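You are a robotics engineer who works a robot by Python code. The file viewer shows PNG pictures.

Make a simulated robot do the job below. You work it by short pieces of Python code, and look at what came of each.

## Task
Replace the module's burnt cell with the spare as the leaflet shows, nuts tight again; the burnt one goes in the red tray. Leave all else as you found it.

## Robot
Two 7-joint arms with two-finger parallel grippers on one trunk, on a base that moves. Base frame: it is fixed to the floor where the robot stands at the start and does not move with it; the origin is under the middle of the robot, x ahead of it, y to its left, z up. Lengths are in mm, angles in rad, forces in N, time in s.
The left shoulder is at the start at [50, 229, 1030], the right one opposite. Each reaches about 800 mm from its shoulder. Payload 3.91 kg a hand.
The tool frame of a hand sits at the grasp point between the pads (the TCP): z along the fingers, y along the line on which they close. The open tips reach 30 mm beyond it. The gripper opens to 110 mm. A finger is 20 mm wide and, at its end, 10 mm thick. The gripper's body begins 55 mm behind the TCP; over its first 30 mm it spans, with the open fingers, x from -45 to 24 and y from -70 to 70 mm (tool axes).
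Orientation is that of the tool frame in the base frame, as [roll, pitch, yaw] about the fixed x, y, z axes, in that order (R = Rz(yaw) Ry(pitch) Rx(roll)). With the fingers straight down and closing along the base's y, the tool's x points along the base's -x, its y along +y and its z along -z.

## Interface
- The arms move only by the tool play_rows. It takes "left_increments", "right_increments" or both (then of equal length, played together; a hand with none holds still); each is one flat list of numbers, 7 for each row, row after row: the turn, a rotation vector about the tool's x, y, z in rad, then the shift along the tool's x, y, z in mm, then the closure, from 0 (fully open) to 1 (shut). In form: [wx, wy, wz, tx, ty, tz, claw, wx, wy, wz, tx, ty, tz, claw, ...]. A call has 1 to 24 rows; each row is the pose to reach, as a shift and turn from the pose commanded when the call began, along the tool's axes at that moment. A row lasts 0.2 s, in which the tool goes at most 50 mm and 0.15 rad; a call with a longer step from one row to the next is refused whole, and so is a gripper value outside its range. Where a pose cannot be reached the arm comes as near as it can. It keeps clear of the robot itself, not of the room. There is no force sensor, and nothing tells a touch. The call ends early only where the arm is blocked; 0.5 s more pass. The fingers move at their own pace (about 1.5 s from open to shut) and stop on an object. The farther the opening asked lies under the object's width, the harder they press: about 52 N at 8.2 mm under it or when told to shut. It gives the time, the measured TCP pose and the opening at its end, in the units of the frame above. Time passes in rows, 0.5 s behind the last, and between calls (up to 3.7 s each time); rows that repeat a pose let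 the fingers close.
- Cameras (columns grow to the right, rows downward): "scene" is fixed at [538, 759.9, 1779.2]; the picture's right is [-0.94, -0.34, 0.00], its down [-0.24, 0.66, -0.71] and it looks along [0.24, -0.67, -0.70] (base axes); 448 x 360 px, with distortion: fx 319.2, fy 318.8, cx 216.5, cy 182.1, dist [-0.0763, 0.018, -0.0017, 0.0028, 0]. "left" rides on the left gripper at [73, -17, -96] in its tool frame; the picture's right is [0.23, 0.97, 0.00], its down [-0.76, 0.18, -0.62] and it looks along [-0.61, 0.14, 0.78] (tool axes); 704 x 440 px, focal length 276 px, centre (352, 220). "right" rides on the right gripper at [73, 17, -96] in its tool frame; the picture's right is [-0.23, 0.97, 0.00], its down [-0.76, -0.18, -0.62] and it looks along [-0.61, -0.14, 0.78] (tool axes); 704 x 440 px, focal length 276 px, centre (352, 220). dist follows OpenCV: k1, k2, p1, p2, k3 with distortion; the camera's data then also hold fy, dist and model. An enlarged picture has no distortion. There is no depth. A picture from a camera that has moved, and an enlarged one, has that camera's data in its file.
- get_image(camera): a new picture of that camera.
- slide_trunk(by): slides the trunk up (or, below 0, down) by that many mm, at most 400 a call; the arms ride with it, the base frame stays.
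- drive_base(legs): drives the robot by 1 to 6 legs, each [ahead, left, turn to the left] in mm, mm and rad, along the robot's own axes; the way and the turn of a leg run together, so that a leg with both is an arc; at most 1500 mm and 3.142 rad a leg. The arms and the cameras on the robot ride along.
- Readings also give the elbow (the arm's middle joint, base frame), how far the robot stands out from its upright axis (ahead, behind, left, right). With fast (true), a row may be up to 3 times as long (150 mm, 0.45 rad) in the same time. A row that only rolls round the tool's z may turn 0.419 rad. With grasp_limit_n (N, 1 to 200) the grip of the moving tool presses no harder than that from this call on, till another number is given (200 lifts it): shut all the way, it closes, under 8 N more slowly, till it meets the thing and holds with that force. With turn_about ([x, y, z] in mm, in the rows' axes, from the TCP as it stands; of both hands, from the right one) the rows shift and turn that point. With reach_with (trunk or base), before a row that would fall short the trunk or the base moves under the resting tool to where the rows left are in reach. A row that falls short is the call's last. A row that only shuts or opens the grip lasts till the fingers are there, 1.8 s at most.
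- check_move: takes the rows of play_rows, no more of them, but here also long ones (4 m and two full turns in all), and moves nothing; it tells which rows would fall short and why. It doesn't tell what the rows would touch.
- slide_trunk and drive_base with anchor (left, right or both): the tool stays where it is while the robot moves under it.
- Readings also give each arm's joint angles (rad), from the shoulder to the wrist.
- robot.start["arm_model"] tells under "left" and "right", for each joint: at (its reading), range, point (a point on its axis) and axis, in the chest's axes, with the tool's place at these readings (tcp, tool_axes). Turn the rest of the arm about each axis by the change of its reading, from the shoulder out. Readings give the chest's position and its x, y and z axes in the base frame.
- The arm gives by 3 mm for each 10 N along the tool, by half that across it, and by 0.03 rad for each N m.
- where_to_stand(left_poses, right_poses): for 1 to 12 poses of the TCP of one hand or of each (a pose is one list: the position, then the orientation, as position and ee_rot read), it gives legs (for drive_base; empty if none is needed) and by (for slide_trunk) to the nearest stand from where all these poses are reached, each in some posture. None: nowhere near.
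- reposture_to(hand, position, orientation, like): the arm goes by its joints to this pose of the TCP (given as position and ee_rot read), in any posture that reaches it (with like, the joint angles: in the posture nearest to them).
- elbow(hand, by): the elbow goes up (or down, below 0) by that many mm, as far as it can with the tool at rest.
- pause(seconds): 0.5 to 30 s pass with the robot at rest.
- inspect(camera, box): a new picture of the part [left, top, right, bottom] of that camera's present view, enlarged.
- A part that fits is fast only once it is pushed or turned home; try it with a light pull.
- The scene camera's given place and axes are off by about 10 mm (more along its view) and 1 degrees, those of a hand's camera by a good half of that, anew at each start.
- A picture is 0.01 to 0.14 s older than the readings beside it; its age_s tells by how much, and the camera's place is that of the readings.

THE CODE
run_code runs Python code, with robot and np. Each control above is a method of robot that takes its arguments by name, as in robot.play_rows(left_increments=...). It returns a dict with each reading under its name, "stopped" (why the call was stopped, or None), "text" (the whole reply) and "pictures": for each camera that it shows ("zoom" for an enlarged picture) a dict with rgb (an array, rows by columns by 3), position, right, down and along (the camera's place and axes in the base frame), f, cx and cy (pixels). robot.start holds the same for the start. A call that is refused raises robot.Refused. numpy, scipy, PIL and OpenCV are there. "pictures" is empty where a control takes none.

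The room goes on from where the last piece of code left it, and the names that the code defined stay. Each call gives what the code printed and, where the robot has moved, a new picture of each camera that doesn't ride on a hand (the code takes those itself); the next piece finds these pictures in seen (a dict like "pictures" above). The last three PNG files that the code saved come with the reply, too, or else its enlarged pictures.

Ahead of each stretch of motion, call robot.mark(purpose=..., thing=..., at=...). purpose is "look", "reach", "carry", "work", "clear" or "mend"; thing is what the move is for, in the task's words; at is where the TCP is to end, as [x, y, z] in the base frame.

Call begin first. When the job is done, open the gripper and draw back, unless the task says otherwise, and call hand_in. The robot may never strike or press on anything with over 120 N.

Request:
begin()

```text
The code runs in /workdir/runs/start0.
time_s: 0.0
left_position: [451.7, 24.1, 1150.3]
left_ee_rot: [-3.141, -0.001, -3.141]
left_opening: 110.1
left_joint angles: [2.162, 0.133, -1.447, 1.058, -1.119, 2.011, -2.077]
left_elbow: [309.0, 249.0, 1204.8]
right_position: [303.6, -285.5, 1180.9]
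right_ee_rot: [3.141, 0.001, -3.14]
right_opening: 109.9
right_joint angles: [-0.047, 2.34, 0.733, 1.721, -0.642, 1.913, -2.494]
right_elbow: [73.9, -442.9, 1253.4]
trunk travel left (down, up): [-250.0, 253.0]
robot x, y, heading: [-0.3, -0.5, -0.002]
stands out: [498.0, 295.0, 317.0, 517.0]
chest position: [-0.8, -0.5, 1029.7]
chest axes: [[1.0, 0.0, 0.0], [0.0, 1.0, 0.0], [0.0, 0.0, 1.0]]
at 0 s; pictures: scene
```

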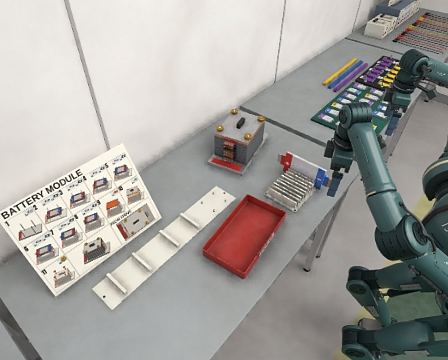

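```python
from PIL import Image
import json
print(robot.start.keys())
print(robot.start['text'])
print(robot.start['arm_model'])
def save(p,name):
    Image.fromarray(p['rgb']).save(name)
r=robot.inspect(camera='scene',box=[0,135,170,300]); 
print(r['text']); print({k:v for k,v in r['pictures']['zoom'].items() if k!='rgb'}, r['pictures']['zoom']['rgb'].shape)
save(r['pictures']['zoom'],'leaf.png')
r=robot.inspect(camera='scene',box=[195,95,345,225]); save(r['pictures']['zoom'],'mod.png')
r=robot.get_image(camera='left'); save(r['pictures']['left'],'left.png')
```

```text
dict_keys(['stopped', 'text', 'time_s', 'left_position', 'left_ee_rot', 'left_opening', 'left_joint angles', 'left_elbow', 'right_position', 'right_ee_rot', 'right_opening', 'right_joint angles', 'right_elbow', 'trunk travel left (down, up)', 'robot x, y, heading', 'stands out', 'chest position', 'chest axes', 'pictures', 'arm_model'])
time_s: 0.0
left_position: [451.7, 24.1, 1150.3]
left_ee_rot: [-3.141, -0.001, -3.141]
left_opening: 110.1
left_joint angles: [2.162, 0.133, -1.447, 1.058, -1.119, 2.011, -2.077]
left_elbow: [309.0, 249.0, 1204.8]
right_position: [303.6, -285.5, 1180.9]
right_ee_rot: [3.141, 0.001, -3.14]
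right_opening: 109.9
right_joint angles: [-0.047, 2.34, 0.733, 1.721, -0.642, 1.913, -2.494]
right_elbow: [73.9, -442.9, 1253.4]
trunk travel left (down, up): [-250.0, 253.0]
robot x, y, heading: [-0.3, -0.5, -0.002]
stands out: [498.0, 295.0, 317.0, 517.0]
chest position: [-0.8, -0.5, 1029.7]
chest axes: [[1.0, 0.0, 0.0], [0.0, 1.0, 0.0], [0.0, 0.0, 1.0]]
{'left': {'at': [2.16281, 0.13247, -1.44601, 1.05697, -1.11893, 2.00992, -2.07624], 'range': [[-1.15192, 2.96706], [-0.40143, 2.56563], [-2.56563, 2.56563], [0.03491, 2.51327], [-2.86234, 2.86234], [-2.00713, 2.00713], [-3.00197, 3.00197]], 'point': [[50.0, 164.6, 0.0], [50.0, 229.0, 0.0], [126.5, 241.3, 51.4], [305.8, 250.3, 175.0], [361.8, 186.2, 223.7], [451.3, 24.7, 310.5], [451.3, 24.7, 255.5]], 'axis': [[0.0, -1.0, 0.0], [-0.558, 0.0, 0.8298], [-0.8226, -0.1321, -0.5531], [0.5673, -0.1233, -0.8142], [-0.4385, 0.7917, -0.4254], [0.8748, 0.4845, -0.0002], [0.0, 0.0003, 1.0]], 'slides': [False, False, False, False, False, False, False], 'tcp': [451.3, 24.7, 120.5], 'tool_axes': [[-1.0, -0.0004, 0.0], [-0.0004, 1.0, -0.0003], [0.0, -0.0003, -1.0]]}, 'right': {'at': [-0.04765, 2.34014, 0.73391, 1.72124, -0.64246, 1.91306, -2.49408], 'range': [[-1.15192, 2.96706], [-0.40143, 2.56563], [-2.56563, 2.56563], [0.03491, 2.51327], [-2.86234, 2.86234], [-2.00713, 2.00713], [-3.00197, 3.00197]], 'point': [[50.0, -164.6, 0.0], [50.0, -229.0, 0.0], [53.1, -295.8, 64.6], [75.6, -442.4, 224.3], [150.6, -400.6, 271.6], [303.8, -284.7, 340.2], [303.8, -284.7, 285.2]], 'axis': [[0.0, -1.0, 0.0], [-0.9989, 0.0, 0.0476], [0.0331, -0.7184, 0.6949], [-0.6436, 0.5166, 0.5647], [0.7511, 0.5683, 0.3361], [-0.6035, 0.7973, 0.0005], [0.0001, 0.0007, -1.0]], 'slides': [False, False, False, False, False, False, False], 'tcp': [303.8, -284.6, 150.2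], 'tool_axes': [[-1.0, -0.0004, -0.0001], [-0.0004, 1.0, 0.0007], [0.0001, 0.0007, -1.0]]}}
2.07 times; it has an f, cx and cy of its own
{'position': array([ 538. ,  759.9, 1779.2]), 'right': array([-0.9416, -0.3366,  0.    ]), 'down': array([-0.2371,  0.6634, -0.7097]), 'along': array([ 0.2389, -0.6683, -0.7045]), 'f': 661.0, 'cx': 508.0, 'cy': 100.8, 'age_s': 0.105} (358, 448, 3)
at 0 s; pictures: leaf.png, mod.png, left.png
```

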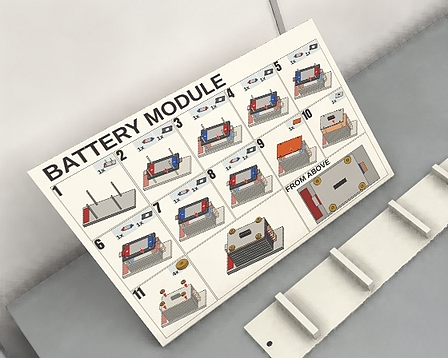

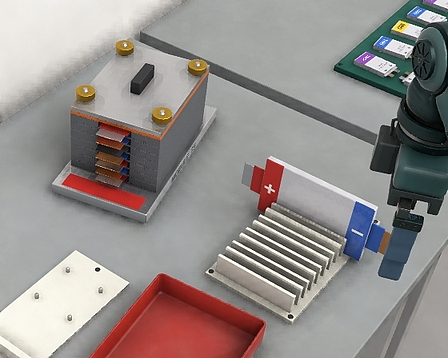

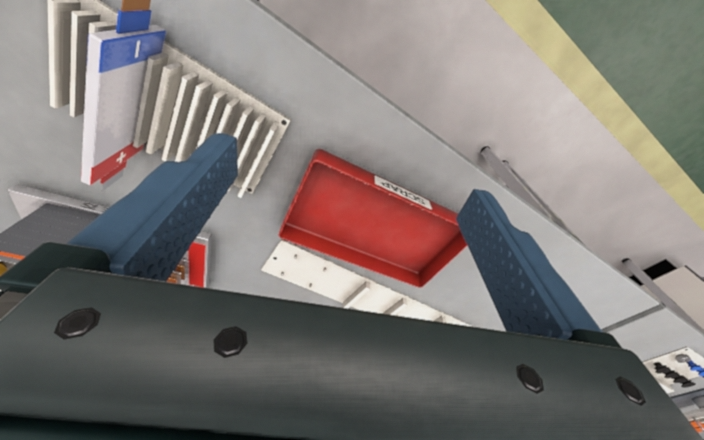

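```python
import cv2
def zoom(cam,box,name=None,up=1):
    r=robot.inspect(camera=cam,box=[float(b) for b in box]); p=r['pictures']['zoom']
    if name:
        im=Image.fromarray(p['rgb'])
        if up!=1: im=im.resize((int(im.width*up),int(im.height*up)),Image.LANCZOS)
        im.save(name)
    return p
zoom('scene',[0,185,75,245],'a.png',2)
zoom('scene',[55,150,130,210],'b.png',2)
zoom('scene',[20,235,95,295],'c.png',2)
```

```text
at 0 s; pictures: a.png, b.png, c.png
```

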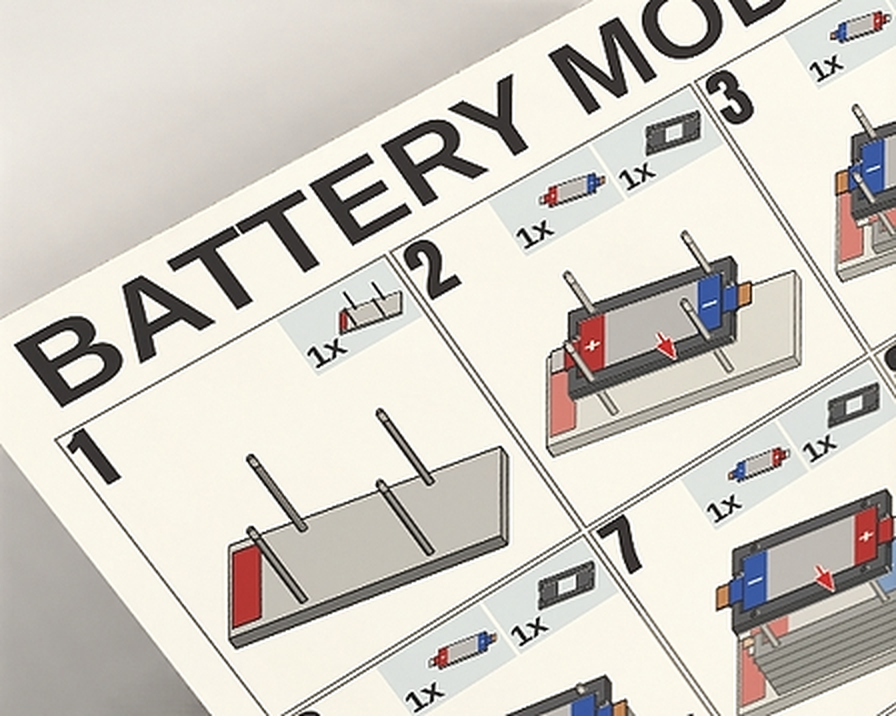

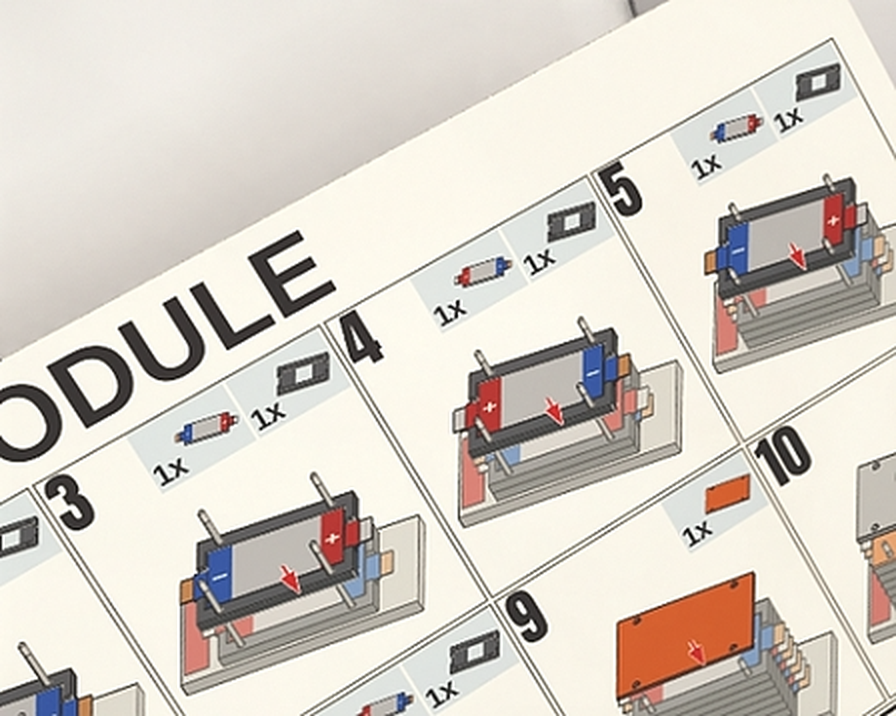

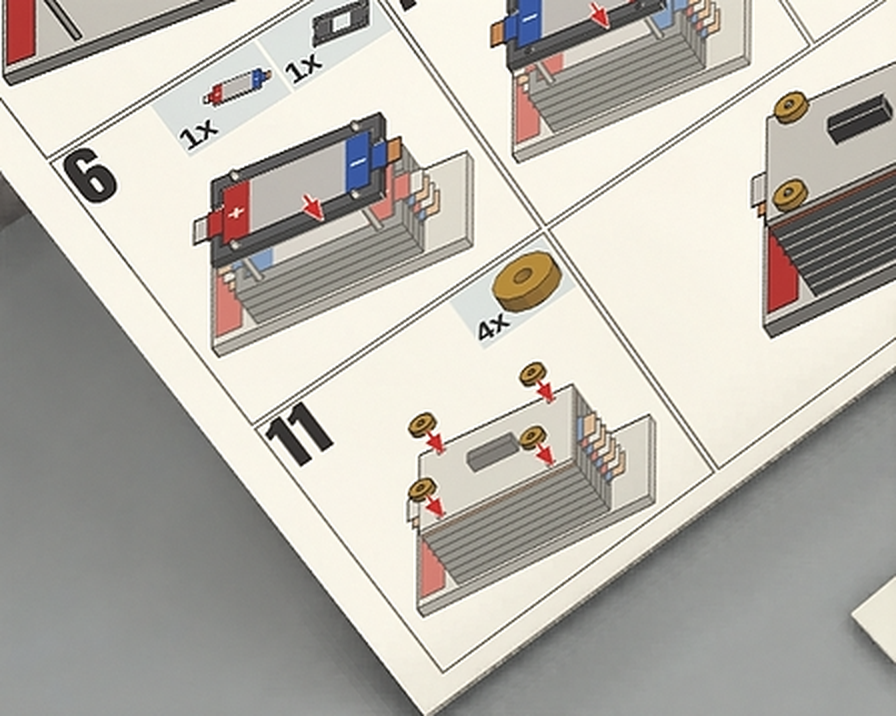

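```python
zoom('scene',[88,175,163,245],'a.png',2)
zoom('scene',[200,105,275,180],'b.png',2)
zoom('scene',[260,148,335,218],'c.png',2)
```

```text
at 0 s; pictures: a.png, b.png, c.png
```

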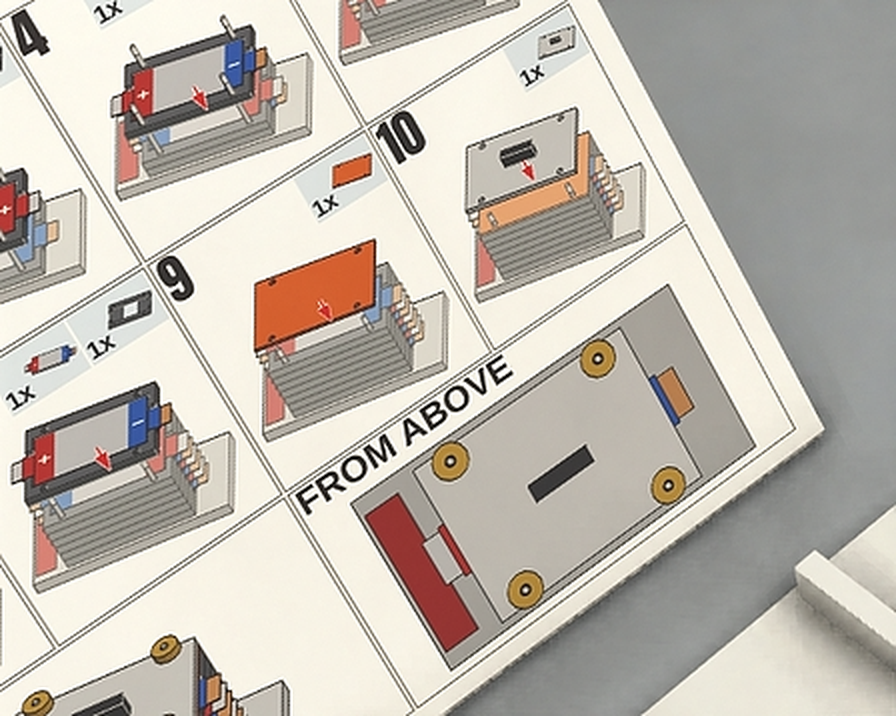

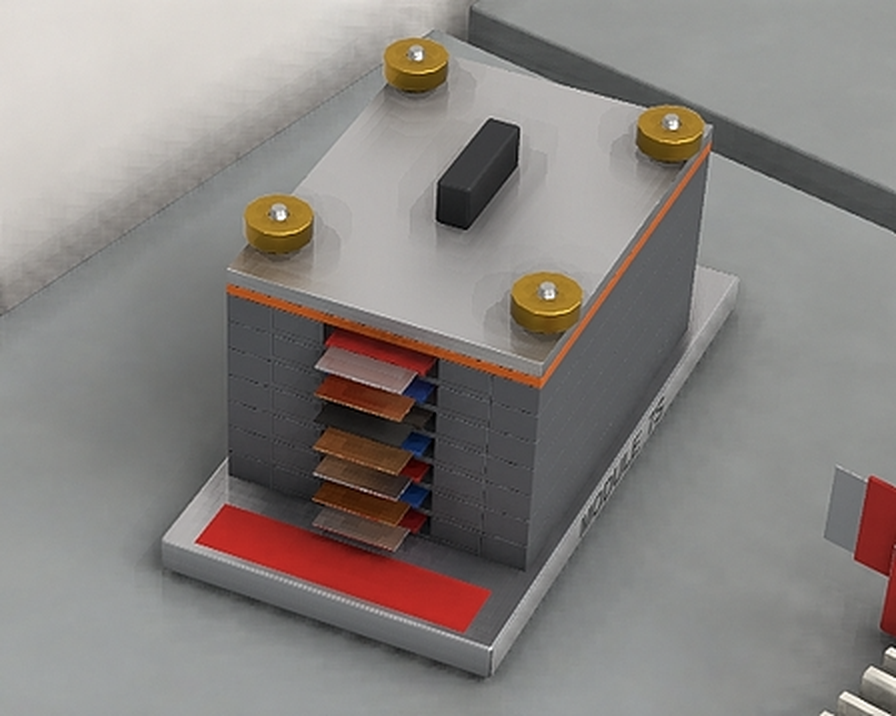

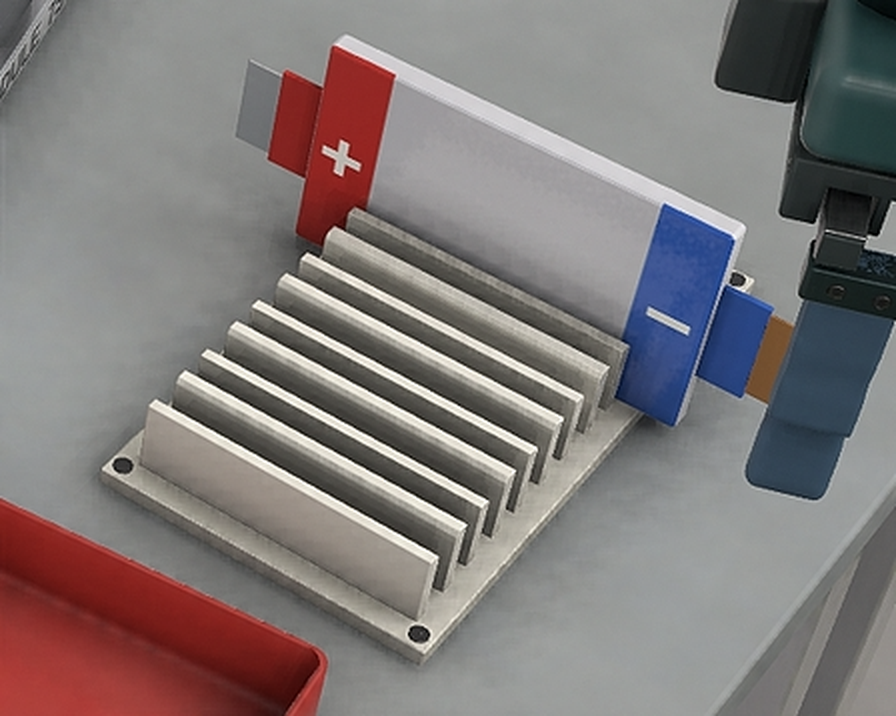

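```python
zoom('scene',[165,178,245,243],'a.png',2)
zoom('scene',[85,215,205,315],'b.png',2)
r=robot.get_image(camera='right'); save(r['pictures']['right'],'right.png')
```

```text
at 0 s; pictures: a.png, b.png, right.png
```

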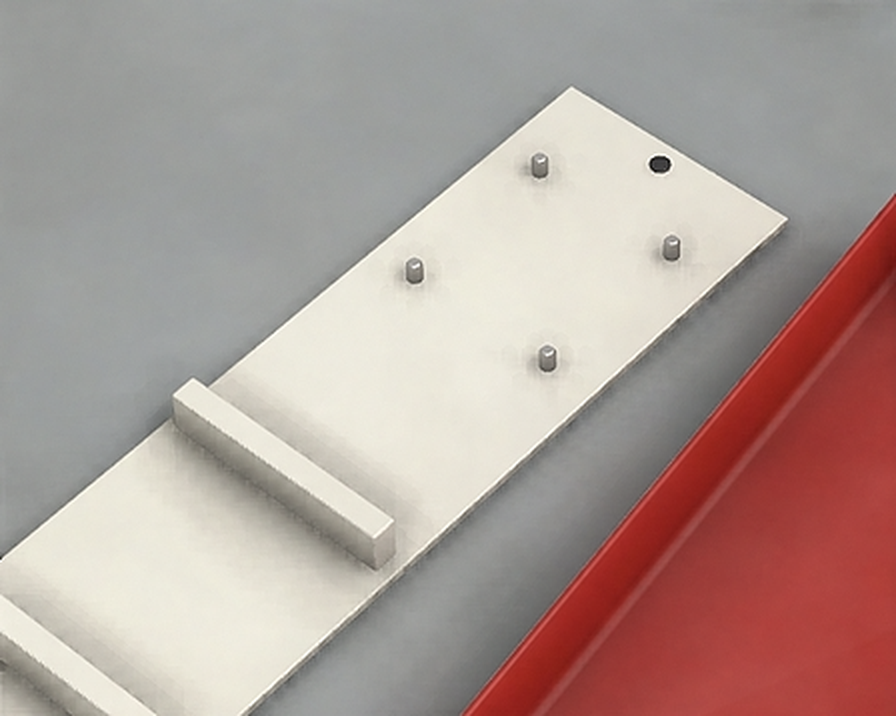

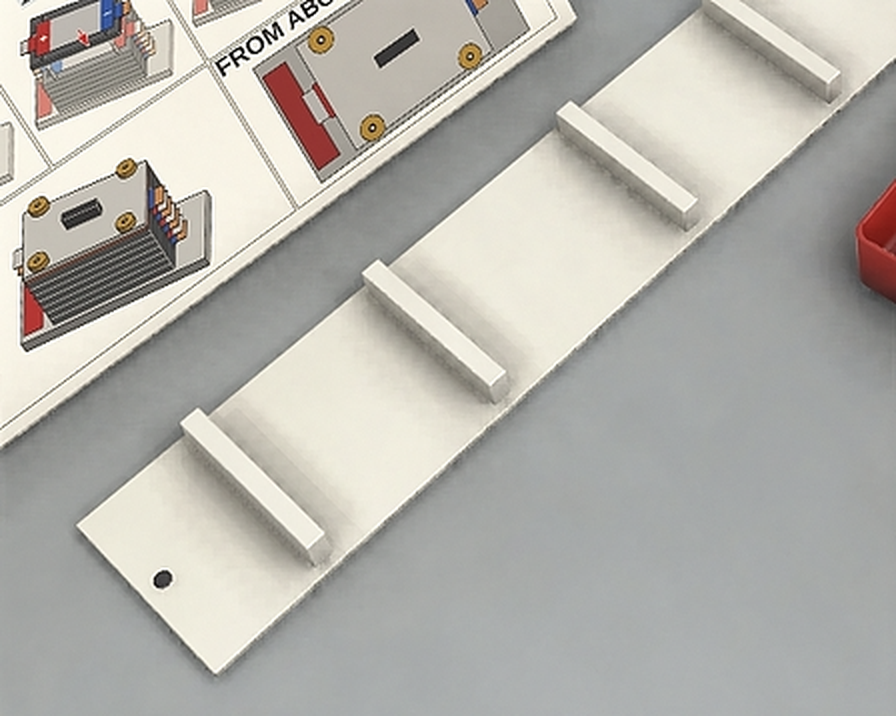

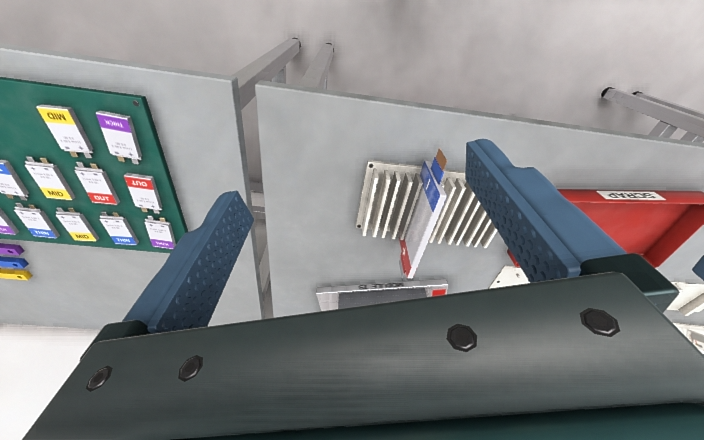

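```python
from scipy.spatial.transform import Rotation as Rot
def ray(p,u,v):
    x=(u-p['cx'])/p['f']; y=(v-p['cy'])/p.get('fy',p['f'])
    if 'dist' in p and p['dist'] is not None and np.any(np.array(p['dist'])!=0):
        K=np.array([[p['f'],0,p['cx']],[0,p.get('fy',p['f']),p['cy']],[0,0,1.]])
        x,y=cv2.undistortPoints(np.array([[[u,v]]],float),K,np.array(p['dist'],float))[0,0]
    d=np.array(p['along'])+x*np.array(p['right'])+y*np.array(p['down'])
    return np.array(p['position'],float), d/np.linalg.norm(d)
def onz(p,u,v,z):
    o,d=ray(p,u,v); return o+d*(z-o[2])/d[2]
def proj(p,X):
    X=np.asarray(X,float)-np.array(p['position'])
    z=X@np.array(p['along'])
    return np.stack([p['cx']+p['f']*(X@np.array(p['right']))/z, p['cy']+p['f']*(X@np.array(p['down']))/z],-1)
def tri(obs):
    A=np.zeros((3,3)); b=np.zeros(3); rs=[]
    for p,u,v in obs:
        o,d=ray(p,u,v); M=np.eye(3)-np.outer(d,d); A+=M; b+=M@o; rs.append((o,M))
    X=np.linalg.solve(A,b)
    return X,[float(np.linalg.norm(M@(X-o))) for o,M in rs]
np.set_printoptions(precision=1,suppress=True,linewidth=160)
L1=zoom('left',[200,90,400,300],'a.png',1.5)
R1=zoom('right',[300,130,540,320],'b.png',1.5)
L2=zoom('left',[0,0,240,260],'c.png',1.5)
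for p in (L1,R1,L2): print({k:v for k,v in p.items() if k!='rgb'},p['rgb'].shape)
```

```text
{'position': array([ 378.8,    7.5, 1246.1]), 'right': array([-0.2,  1. , -0. ]), 'down': array([0.8, 0.2, 0.6]), 'along': array([ 0.6,  0.1, -0.8]), 'f': 578.0, 'cx': 461.0, 'cy': 272.4, 'age_s': 0.094} (440, 704, 3)
{'position': array([ 231. , -267.2, 1276.4]), 'right': array([0.2, 1. , 0. ]), 'down': array([ 0.8, -0.2,  0.6]), 'along': array([ 0.6, -0.1, -0.8]), 'f': 638.8, 'cx': 194.5, 'cy': 208.4, 'age_s': 0.095} (440, 704, 3)
{'position': array([ 378.8,    7.5, 1246.1]), 'right': array([-0.2,  1. , -0. ]), 'down': array([0.8, 0.2, 0.6]), 'along': array([ 0.6,  0.1, -0.8]), 'f': 466.8, 'cx': 595.7, 'cy': 372.3, 'age_s': 0.094} (440, 704, 3)
at 0 s; pictures: a.png, b.png, c.png
```

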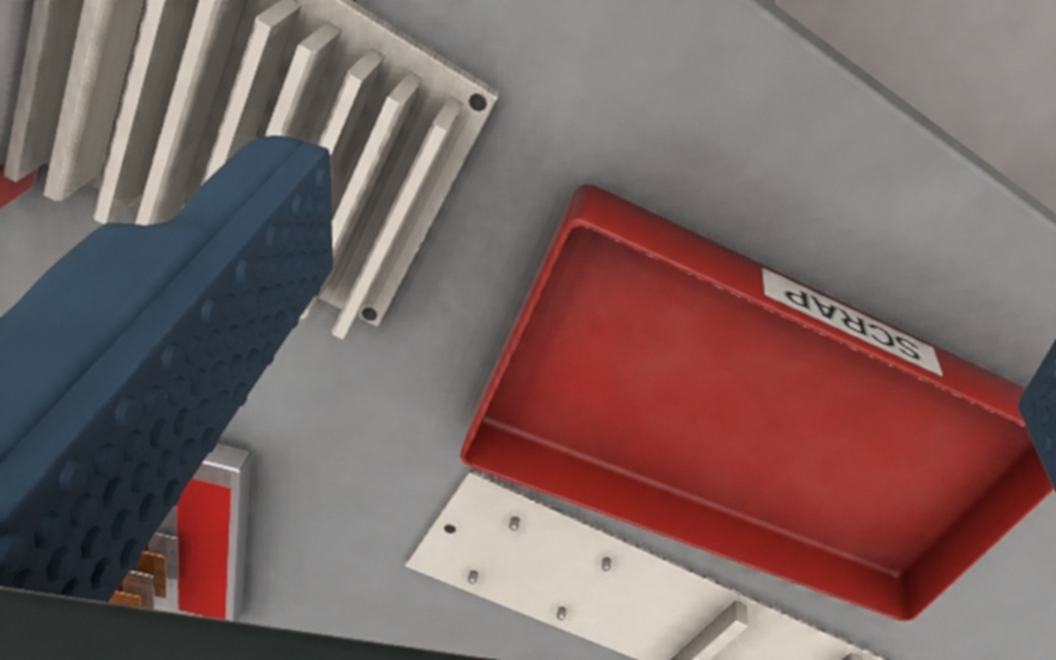

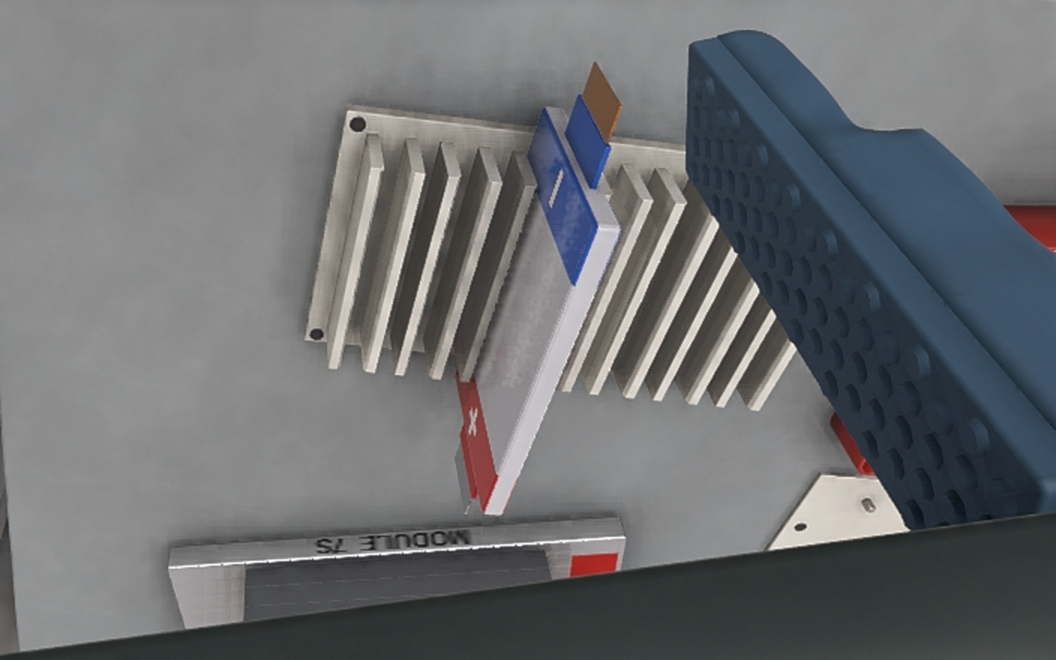

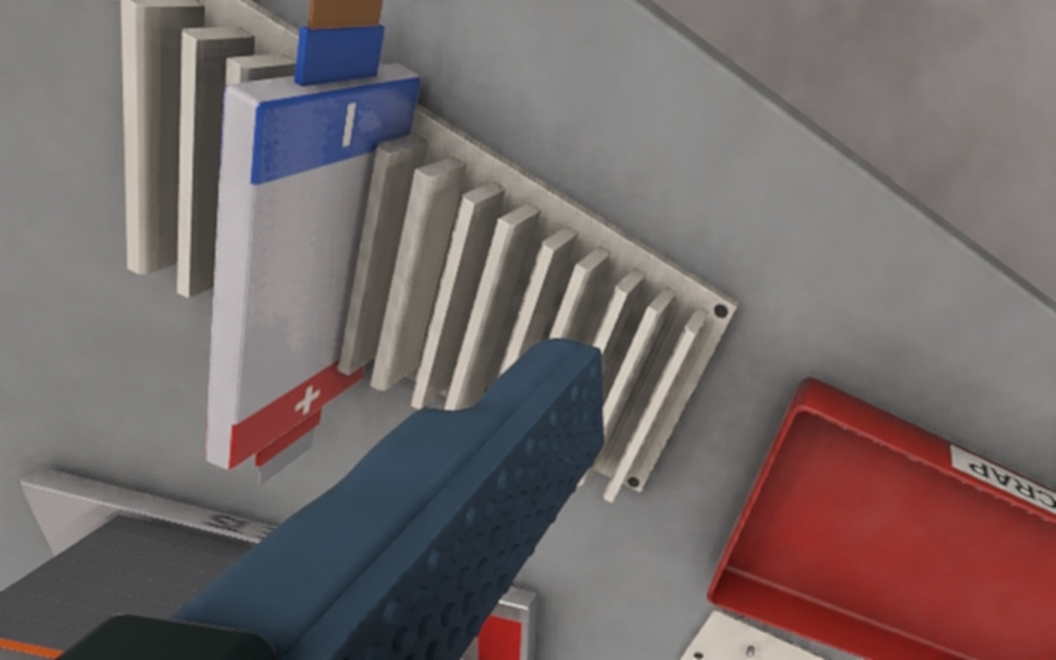

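```python
S1=zoom('scene',[165,178,245,243]); S2=zoom('scene',[260,148,335,218]); S3=zoom('scene',[200,105,275,180]); S4=zoom('scene',[85,215,205,315])
def o(p,u,v,up): return (p,(u+.5)/up-.5,(v+.5)/up-.5)
pts={
'boarddot':[o(S1,659,164,2),o(L1,449.5,528.5,1.5),o(R1,800,527,1.5)],
'rackscrew_near':[o(S2,419,634,2),o(L1,477,102,1.5)],
'rackscrew_far':[o(S2,122,466,2),o(L1,369,314,1.5)],
'cell_blue':[o(S2,735,237,2),o(L2,257,103,1.5),o(R1,620,228,1.5)],
'cell_red':[o(S2,333,44,2),o(L2,230,468,1.5),o(R1,501,514,1.5)],
'basecorner':[o(S3,492,650,2),o(L1,250,452,1.5),o(R1,626,537,1.5)],
'basecorner2':[o(S3,738,280,2),o(L2,21,482,1.5),o(R1,168,568,1.5)],
'rackscrew3':[o(S2,739,280,2),o(R1,357,124,1.5)],
'peg_near':[o(S1,672,241,2),o(L1,514,526,1.5),o(R1,871,508,1.5)],
}
for k,v in pts.items():
    X,e=tri(v); print(k,X,np.round(e,1), 'LR' ,tri(v[1:]) if len(v)==3 else '')
```

```text
boarddot [797.7 -52.5 871.6] [1.5 3.3 2.1] LR (array([806.6, -50.8, 864.1]), [1.194540323568179, 1.194540323568253])
rackscrew_near [522.  -51.6 881. ] [0.5 0.5] LR 
rackscrew_far [641.8 -96.4 880.2] [0.7 0.7] LR 
cell_blue [ 450.2 -190.6  977.3] [2.9 2.9 2.5] LR (array([ 453.5, -191.1,  973.5]), [1.2841263697193825, 1.284126369719374])
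cell_red [ 607.2 -249.4  976.4] [2.6 3.8 1.7] LR (array([ 611.9, -250.3,  971.5]), [1.5610080650115354, 1.5610080650116502])
basecorner [ 758.1 -168.   883.9] [ 5.1 10.1  5.1] LR (array([ 763.3, -167. ,  877. ]), [7.359958117380083, 7.359958117380103])
basecorner2 [ 722.4 -462.1  887.8] [3.5 5.8 2.6] LR (array([ 732.4, -468.2,  878.6]), [2.5046598226158787, 2.5046598226160253])
rackscrew3 [ 434.6 -282.7  881.6] [3.2 3.2] LR 
peg_near [779.7 -13.4 877.8] [1.7 3.4 2.1] LR (array([788.5, -10.9, 870.1]), [1.2634533065097093, 1.2634533065096445])
at 0 s; pictures: 018_zoom.png, 019_zoom.png, 020_zoom.png
```

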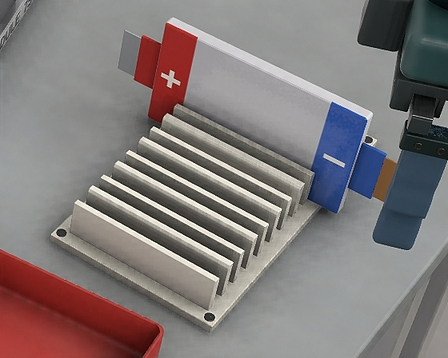

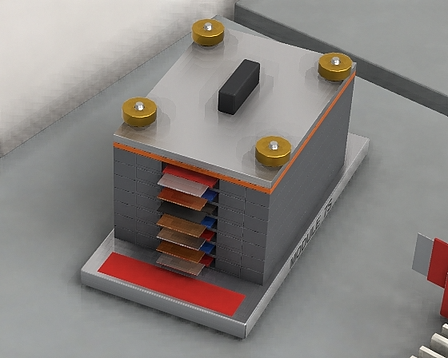

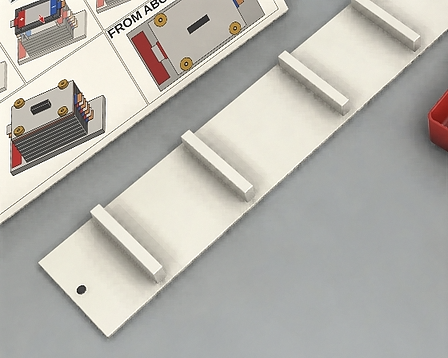

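```python
def oz(p,u,v,up,z): 
    _,a,b=o(p,u,v,up); return onz(p,a,b,z)
def heightof(p,top,bot,up,zb):
    B=oz(p,*bot,up,zb); oo,d=ray(*o(p,*top,up))
    t=np.dot(B[:2]-oo[:2],d[:2])/np.dot(d[:2],d[:2]); return B,oo+t*d
print('base corners',[oz(S3,*q,2,885) for q in [(492,650),(738,280),(163,540)]])
print('stack',heightof(S3,(541,367),(526,571),2,885),heightof(S3,(228,270),(230,476),2,885))
for z in (985,1000):
    print('plate',z,[oz(S3,*q,2,z) for q in [(541,367),(228,270),(432,31),(712,126)]])
    print('rods',[oz(S3,*q,2,z+20) for q in [(547,288),(279,209),(416,51),(671,119)]])
print('pegs',[oz(S1,*q,2,872) for q in [(540,174),(672,256),(415,279),(547,367)]])
print('board',[oz(S1,*q,2,872) for q in [(572,88),(788,217)]],[oz(S4,*q,2,872) for q in [(77,525),(217,673)]])
print('ridge h',heightof(S1,(376,537),(377,570),2,872))
for a,b in [((181,424),(313,546)),((363,272),(497,388)),((556,112),(686,211)),((702,5),(830,84))]:
    print('ridge',oz(S4,*a,2,888),oz(S4,*b,2,888))
SC=robot.get_image(camera='scene')['pictures']['scene']
print({k:v for k,v in SC.items() if k!='rgb'})
print('tray',[onz(SC,*q,905) for q in [(248,194),(286,211),(243,274),(202,250)]])
print('table',[onz(SC,*q,868) for q in [(352,174),(210,360),(0,262),(0,300),(238,107)]])
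zoom('scene',[180,170,320,300],'a.png',2)
zoom('scene',[130,150,448,360],'b.png',2)
```

```text
base corners [array([ 760.3, -173.9,  885. ]), array([ 721.6, -471.1,  885. ]), array([ 919.5, -193.4,  885. ])]
stack (array([ 760.6, -228.1,  885. ]), array([ 761.7, -227.8,  998.5])) (array([ 906.4, -245.4,  885. ]), array([ 906.7, -245.3, 1000.4]))
plate 985 [array([ 765.5, -244.9,  985. ]), array([ 914. , -265.1,  985. ]), array([ 887.2, -481.8,  985. ]), array([ 739.9, -447.2,  985. ])]
rods [array([ 772.2, -273. , 1005. ]), array([ 898.8, -289.2, 1005. ]), array([ 880.4, -431.4, 1005. ]), array([ 753.8, -416.1, 1005. ])]
plate 1000 [array([ 761.2, -225.9, 1000. ]), array([ 906.9, -245.8, 1000. ]), array([ 880.6, -458.3, 1000. ]), array([ 736.1, -424.4, 1000. ])]
rods [array([ 767.7, -252.9, 1020. ]), array([ 891.8, -268.9, 1020. ]), array([ 873.7, -408.3, 1020. ]), array([ 749.6, -393.3, 1020. ])]
pegs [array([835.8, -35.2, 872. ]), array([779.2, -14. , 872. ]), array([859.4,  26. , 872. ]), array([802.9,  47.7, 872. ])]
board [array([839.5, -79.4, 872. ]), array([746.6, -45.1, 872. ])] [array([1049.6,  466.6,  872. ]), array([955.7, 501.9, 872. ])]
ridge h (array([825.3, 145.5, 872. ]), array([825. , 145.3, 889.3]))
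ridge [1025.7  416.2  888. ] [940.3 446.  888. ]
ridge [989.9 320.7 888. ] [902.  353.2 888. ]
ridge [946.9 207.4 888. ] [861.4 238.8 888. ]
ridge [906.6 120.2 888. ] [824.7 145.2 888. ]
{'position': array([ 538. ,  759.9, 1779.2]), 'right': array([-0.9, -0.3,  0. ]), 'down': array([-0.2,  0.7, -0.7]), 'along': array([ 0.2, -0.7, -0.7]), 'f': 319.2, 'cx': 216.5, 'cy': 182.1, 'fy': 318.8, 'dist': array([-0.1,  0. , -0. ,  0. ,  0. ]), 'model': 'radial', 'age_s': 0.105}
tray [array([702. , -49.4, 905. ]), array([551.4, -14.6, 905. ]), array([625.8, 276.5, 905. ]), array([774. , 238.4, 905. ])]
table [array([ 327.3, -341. ,  868. ]), array([639.3, 529.6, 868. ]), array([1402.4,  499.2,  868. ]), array([1298.9,  602.6,  868. ]), array([ 930.8, -679. ,  868. ])]
at 0 s; pictures: a.png, b.png
```

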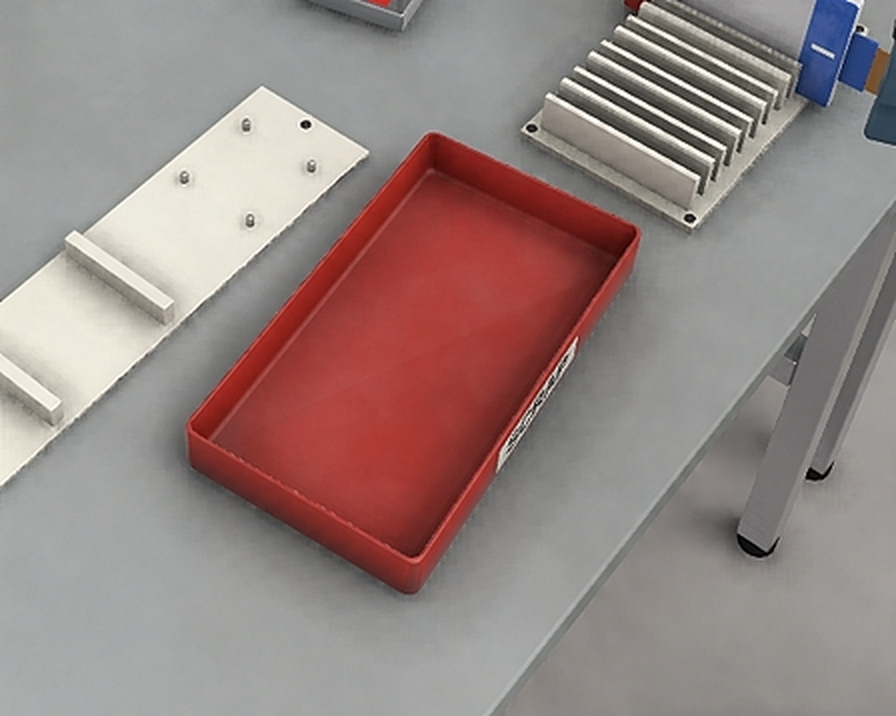

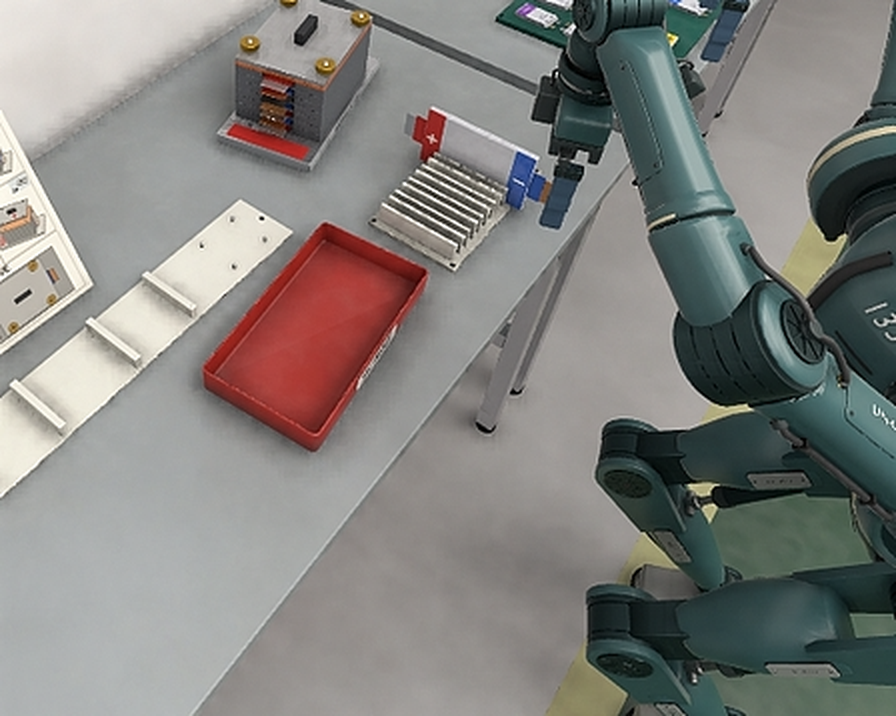

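```python
def zoomcrop(cam,box,crop,name,up):
    p=zoom(cam,box); im=Image.fromarray(p['rgb']).crop(crop); im=im.resize((im.width*up,im.height*up),Image.BICUBIC); im.save(name); return p
zoom('scene',[38,190,68,214],'a.png',2)
zoom('scene',[42,203,72,227],'b.png',2)
zoom('scene',[212,130,252,162],'c.png',2)
```

```text
at 0 s; pictures: a.png, b.png, c.png
```

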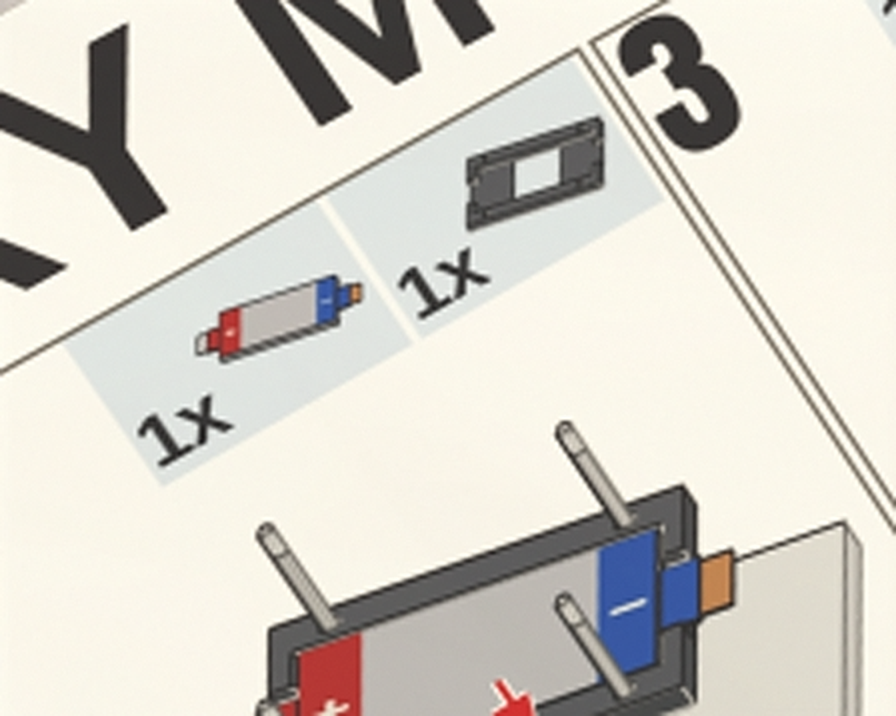

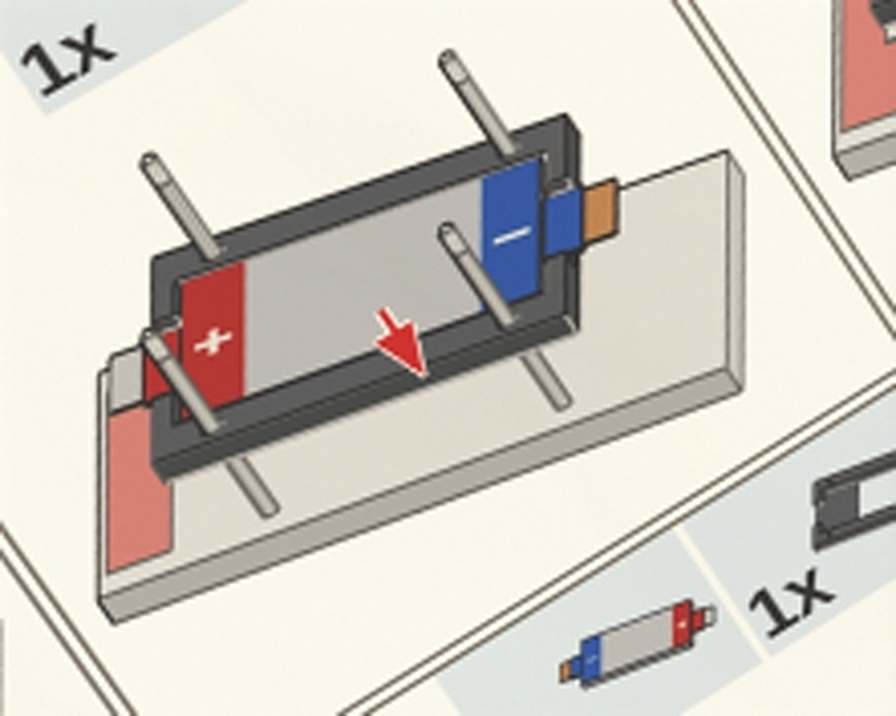

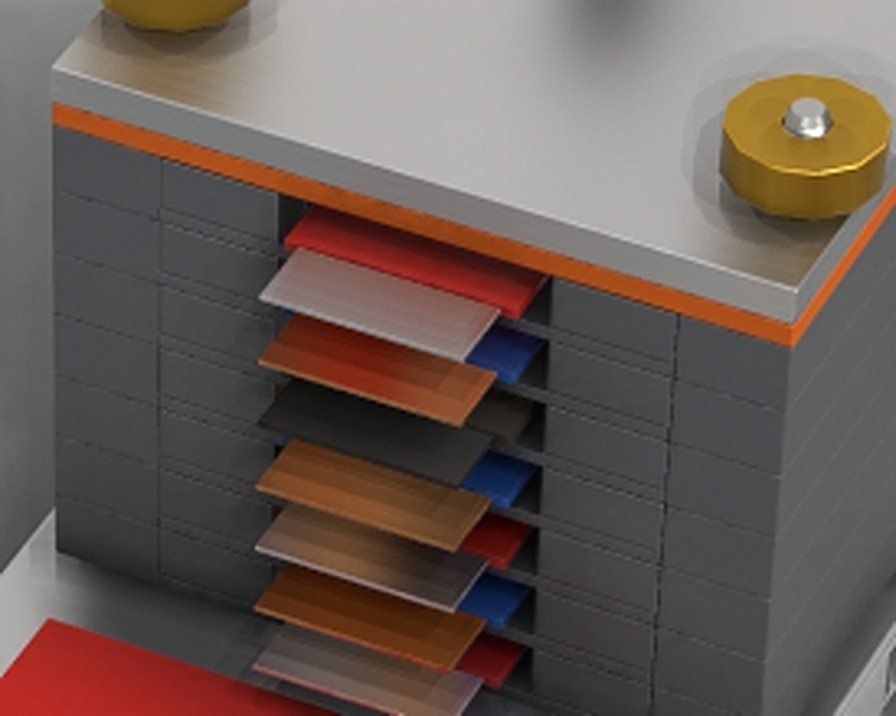

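```python
def Rof(e): return Rot.from_euler('xyz',e).as_matrix()
def eof(R): return Rot.from_matrix(R).as_euler('xyz')
def pose(p,R): return [float(x) for x in p]+[float(x) for x in eof(R)]
def Rz(a): return Rot.from_euler('z',a).as_matrix()
RD=np.diag([-1.,1,-1])
rods0=np.array([[769,-259,1010],[894,-275,1010],[876,-415,1010],[751,-399,1010.]])
for nm,kw in [('L all',dict(left_poses=[pose(r,RD) for r in rods0])),('R all',dict(right_poses=[pose(r,RD) for r in rods0])),
              ('both',dict(left_poses=[pose(r,RD) for r in rods0[:2]],right_poses=[pose(r,RD) for r in rods0[2:]]))]:
    try: print(nm,robot.where_to_stand(**kw)['text'])
    except Exception as e: print(nm,e)
zoom('scene',[300,200,448,360],'a.png',2)
zoom('scene',[320,90,448,260],'b.png',2)
zoom('scene',[220,40,380,170],'c.png',2)
```

```text
L all legs: [[225.0, 0.0, 0.0], [0.0, 0.0, -1.571]]
by: 100.0
R all legs: [[225.0, 0.0, 0.0], [0.0, 0.0, 0.524]]
by: 100.0
both legs: None
by: None
at 0 s; pictures: scene, a.png, b.png, c.png
```

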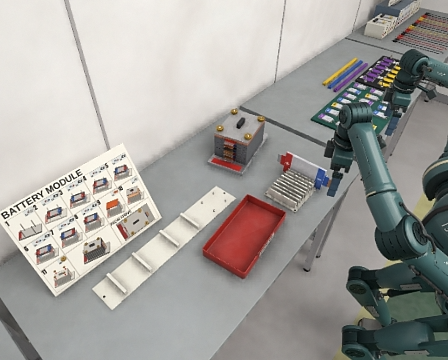

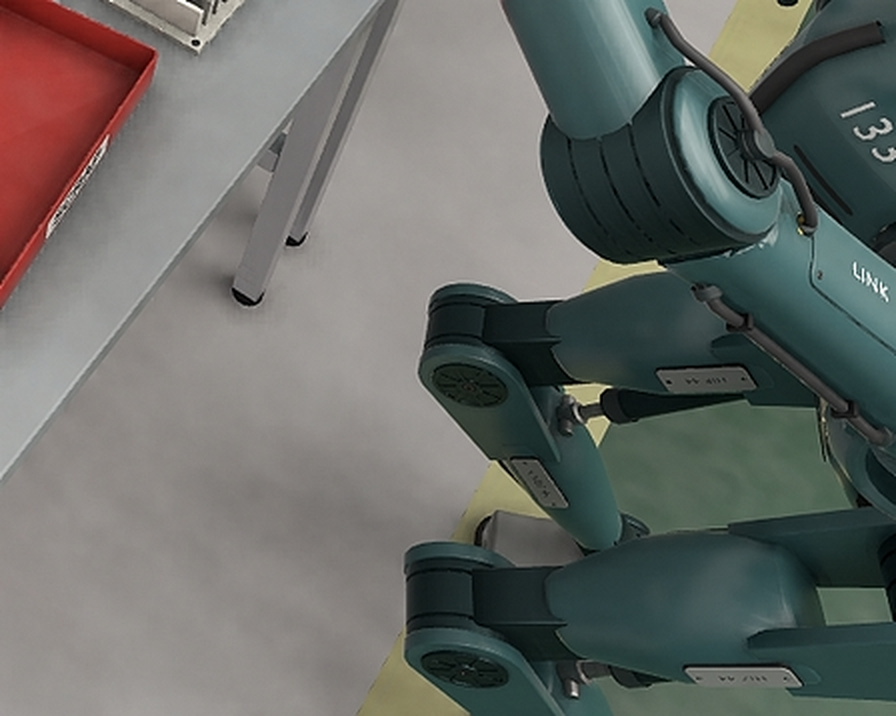

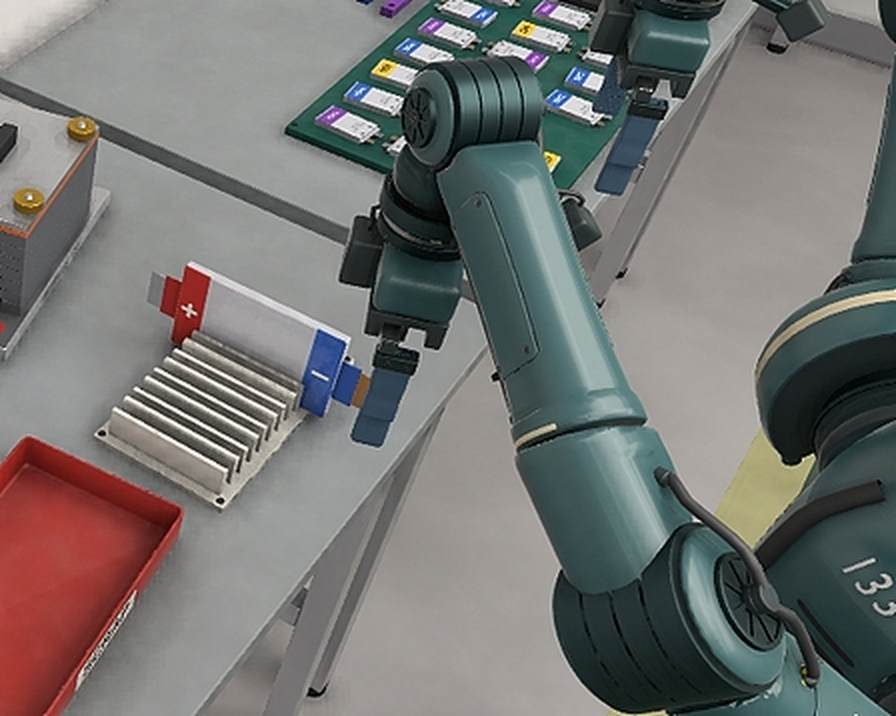

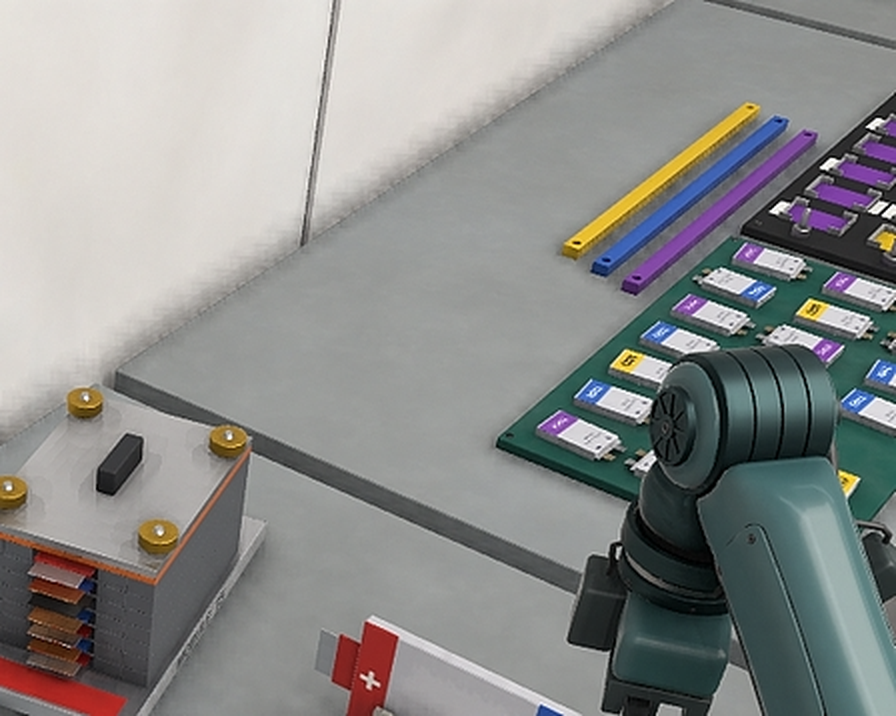

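```python
AM=robot.start['arm_model']
def fk(h,q,full=False):
    m=AM[h]; R=np.eye(3); t=np.zeros(3); P=[];A=[]
    for i in range(7):
        p=np.array(m['point'][i]); a=np.array(m['axis'][i]); a=a/np.linalg.norm(a)
        pw=R@p+t; aw=R@a; P.append(pw);A.append(aw)
        Ri=Rot.from_rotvec(aw*(q[i]-m['at'][i])).as_matrix()
        t=Ri@(t-pw)+pw; R=Ri@R
    X=R@np.array(m['tcp'])+t; RR=R@np.array(m['tool_axes']).T
    return (X,RR,np.array(P),np.array(A)) if full else (X,RR)
for h in ('left','right'):
    X,RR,P,A=fk(h,AM[h]['at'],True)
    print(h,np.linalg.norm(P[3]-P[1]),np.linalg.norm(P[5]-P[3]),np.linalg.norm(X-P[5]))
    print([ (round(e,2),round(np.linalg.norm((lambda P:P[5]-P[1])(fk(h,[0,0,0,e,0,0,0],True)[2])))) for e in (0.035,0.2,0.4,0.6,0.8,1.0,1.5,2.0,2.5)])
    print(fk(h,[0,0,0,0,0,0,0],True))
Z=zoom('scene',[300,200,448,360]); 
e1=oz(Z,0,478,2,868); e2=oz(Z,385,0,2,868); print('edge',e1,e2)
tt=(e1-e2)/np.linalg.norm(e1-e2); nn=np.array([tt[1],-tt[0],0]); print(tt.round(3).tolist(),nn.round(3).tolist(),np.arctan2(nn[1],nn[0]),e1@nn)
def ab(X): return np.array([X[0]*nn[0]+X[1]*nn[1],X[0]*tt[0]+X[1]*tt[1]])
for q in [(247,295),(295,238)]: print('foot',oz(Z,*q,2,0),ab(oz(Z,*q,2,0)))
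# knees: symmetric about y=0
for z in (300,350,400,450):
    print(z,oz(Z,467,385,2,z),oz(Z,462,668,2,z))
print('rods',[ab(r) for r in rods0])
```

```text
left 310.664336543479 300.708929032711 190.0
[(0.04, 611), (0.2, 611), (0.4, 606), (0.6, 595), (0.8, 577), (1.0, 555), (1.5, 474), (2.0, 363), (2.5, 230)]
(array([  50.1,  229. , -800.1]), array([[-1., -0.,  0.],
       [-0.,  1., -0.],
       [-0., -0., -1.]]), array([[  50. ,  164.6,    0. ],
       [  50. ,  229. ,    0. ],
       [  50. ,  229. ,  -93. ],
       [  70. ,  229.1, -310. ],
       [  50. ,  229. , -406. ],
       [  50. ,  229. , -610.1],
       [  50.1,  229. , -665.1]]), array([[ 0., -1.,  0.],
       [ 1.,  0., -0.],
       [ 0., -0.,  1.],
       [-0., -1., -0.],
       [-0., -0.,  1.],
       [-0., -1.,  0.],
       [-0.,  0.,  1.]]))
right 310.6531989212408 300.628242186259 190.00002631578766
[(0.04, 611), (0.2, 611), (0.4, 606), (0.6, 595), (0.8, 577), (1.0, 555), (1.5, 474), (2.0, 363), (2.5, 231)]
(array([  50.1, -228.9, -800. ]), array([[-1., -0., -0.],
       [-0.,  1.,  0.],
       [ 0.,  0., -1.]]), array([[  50. , -164.6,    0. ],
       [  50. , -229. ,    0. ],
       [  50. , -229. ,  -93. ],
       [  70. , -229. , -310. ],
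       [  50.1, -229. , -406. ],
       [  50.1, -229. , -610. ],
       [  50.1, -229. , -665. ]]), array([[ 0., -1.,  0.],
       [-1.,  0., -0.],
       [ 0.,  0., -1.],
       [ 0., -1.,  0.],
       [-0.,  0., -1.],
       [ 0., -1., -0.],
       [-0.,  0., -1.]]))
edge [580.6 368.6 868. ] [ 367.7 -172.   868. ]
[0.366, 0.93, 0.0] [0.93, -0.366, 0.0] -0.37522478722062336 405.1039971821935
foot [ 351.4 -387.5    0. ] [ 469.  -231.8]
foot [ 296.7 -509.6    0. ] [ 462.8 -365.4]
300 [ 124.9 -162.8  300. ] [118.6 153.3 300. ]
350 [ 138.9 -131.6  350. ] [132.8 173.8 350. ]
400 [ 152.8 -100.5  400. ] [146.9 194.3 400. ]
450 [166.8 -69.3 450. ] [161.1 214.8 450. ]
rods [array([810.4,  40.8]), array([932.6,  71.8]), array([967.1, -65.1]), array([845., -96.])]
at 0 s; pictures: 034_zoom.png
```

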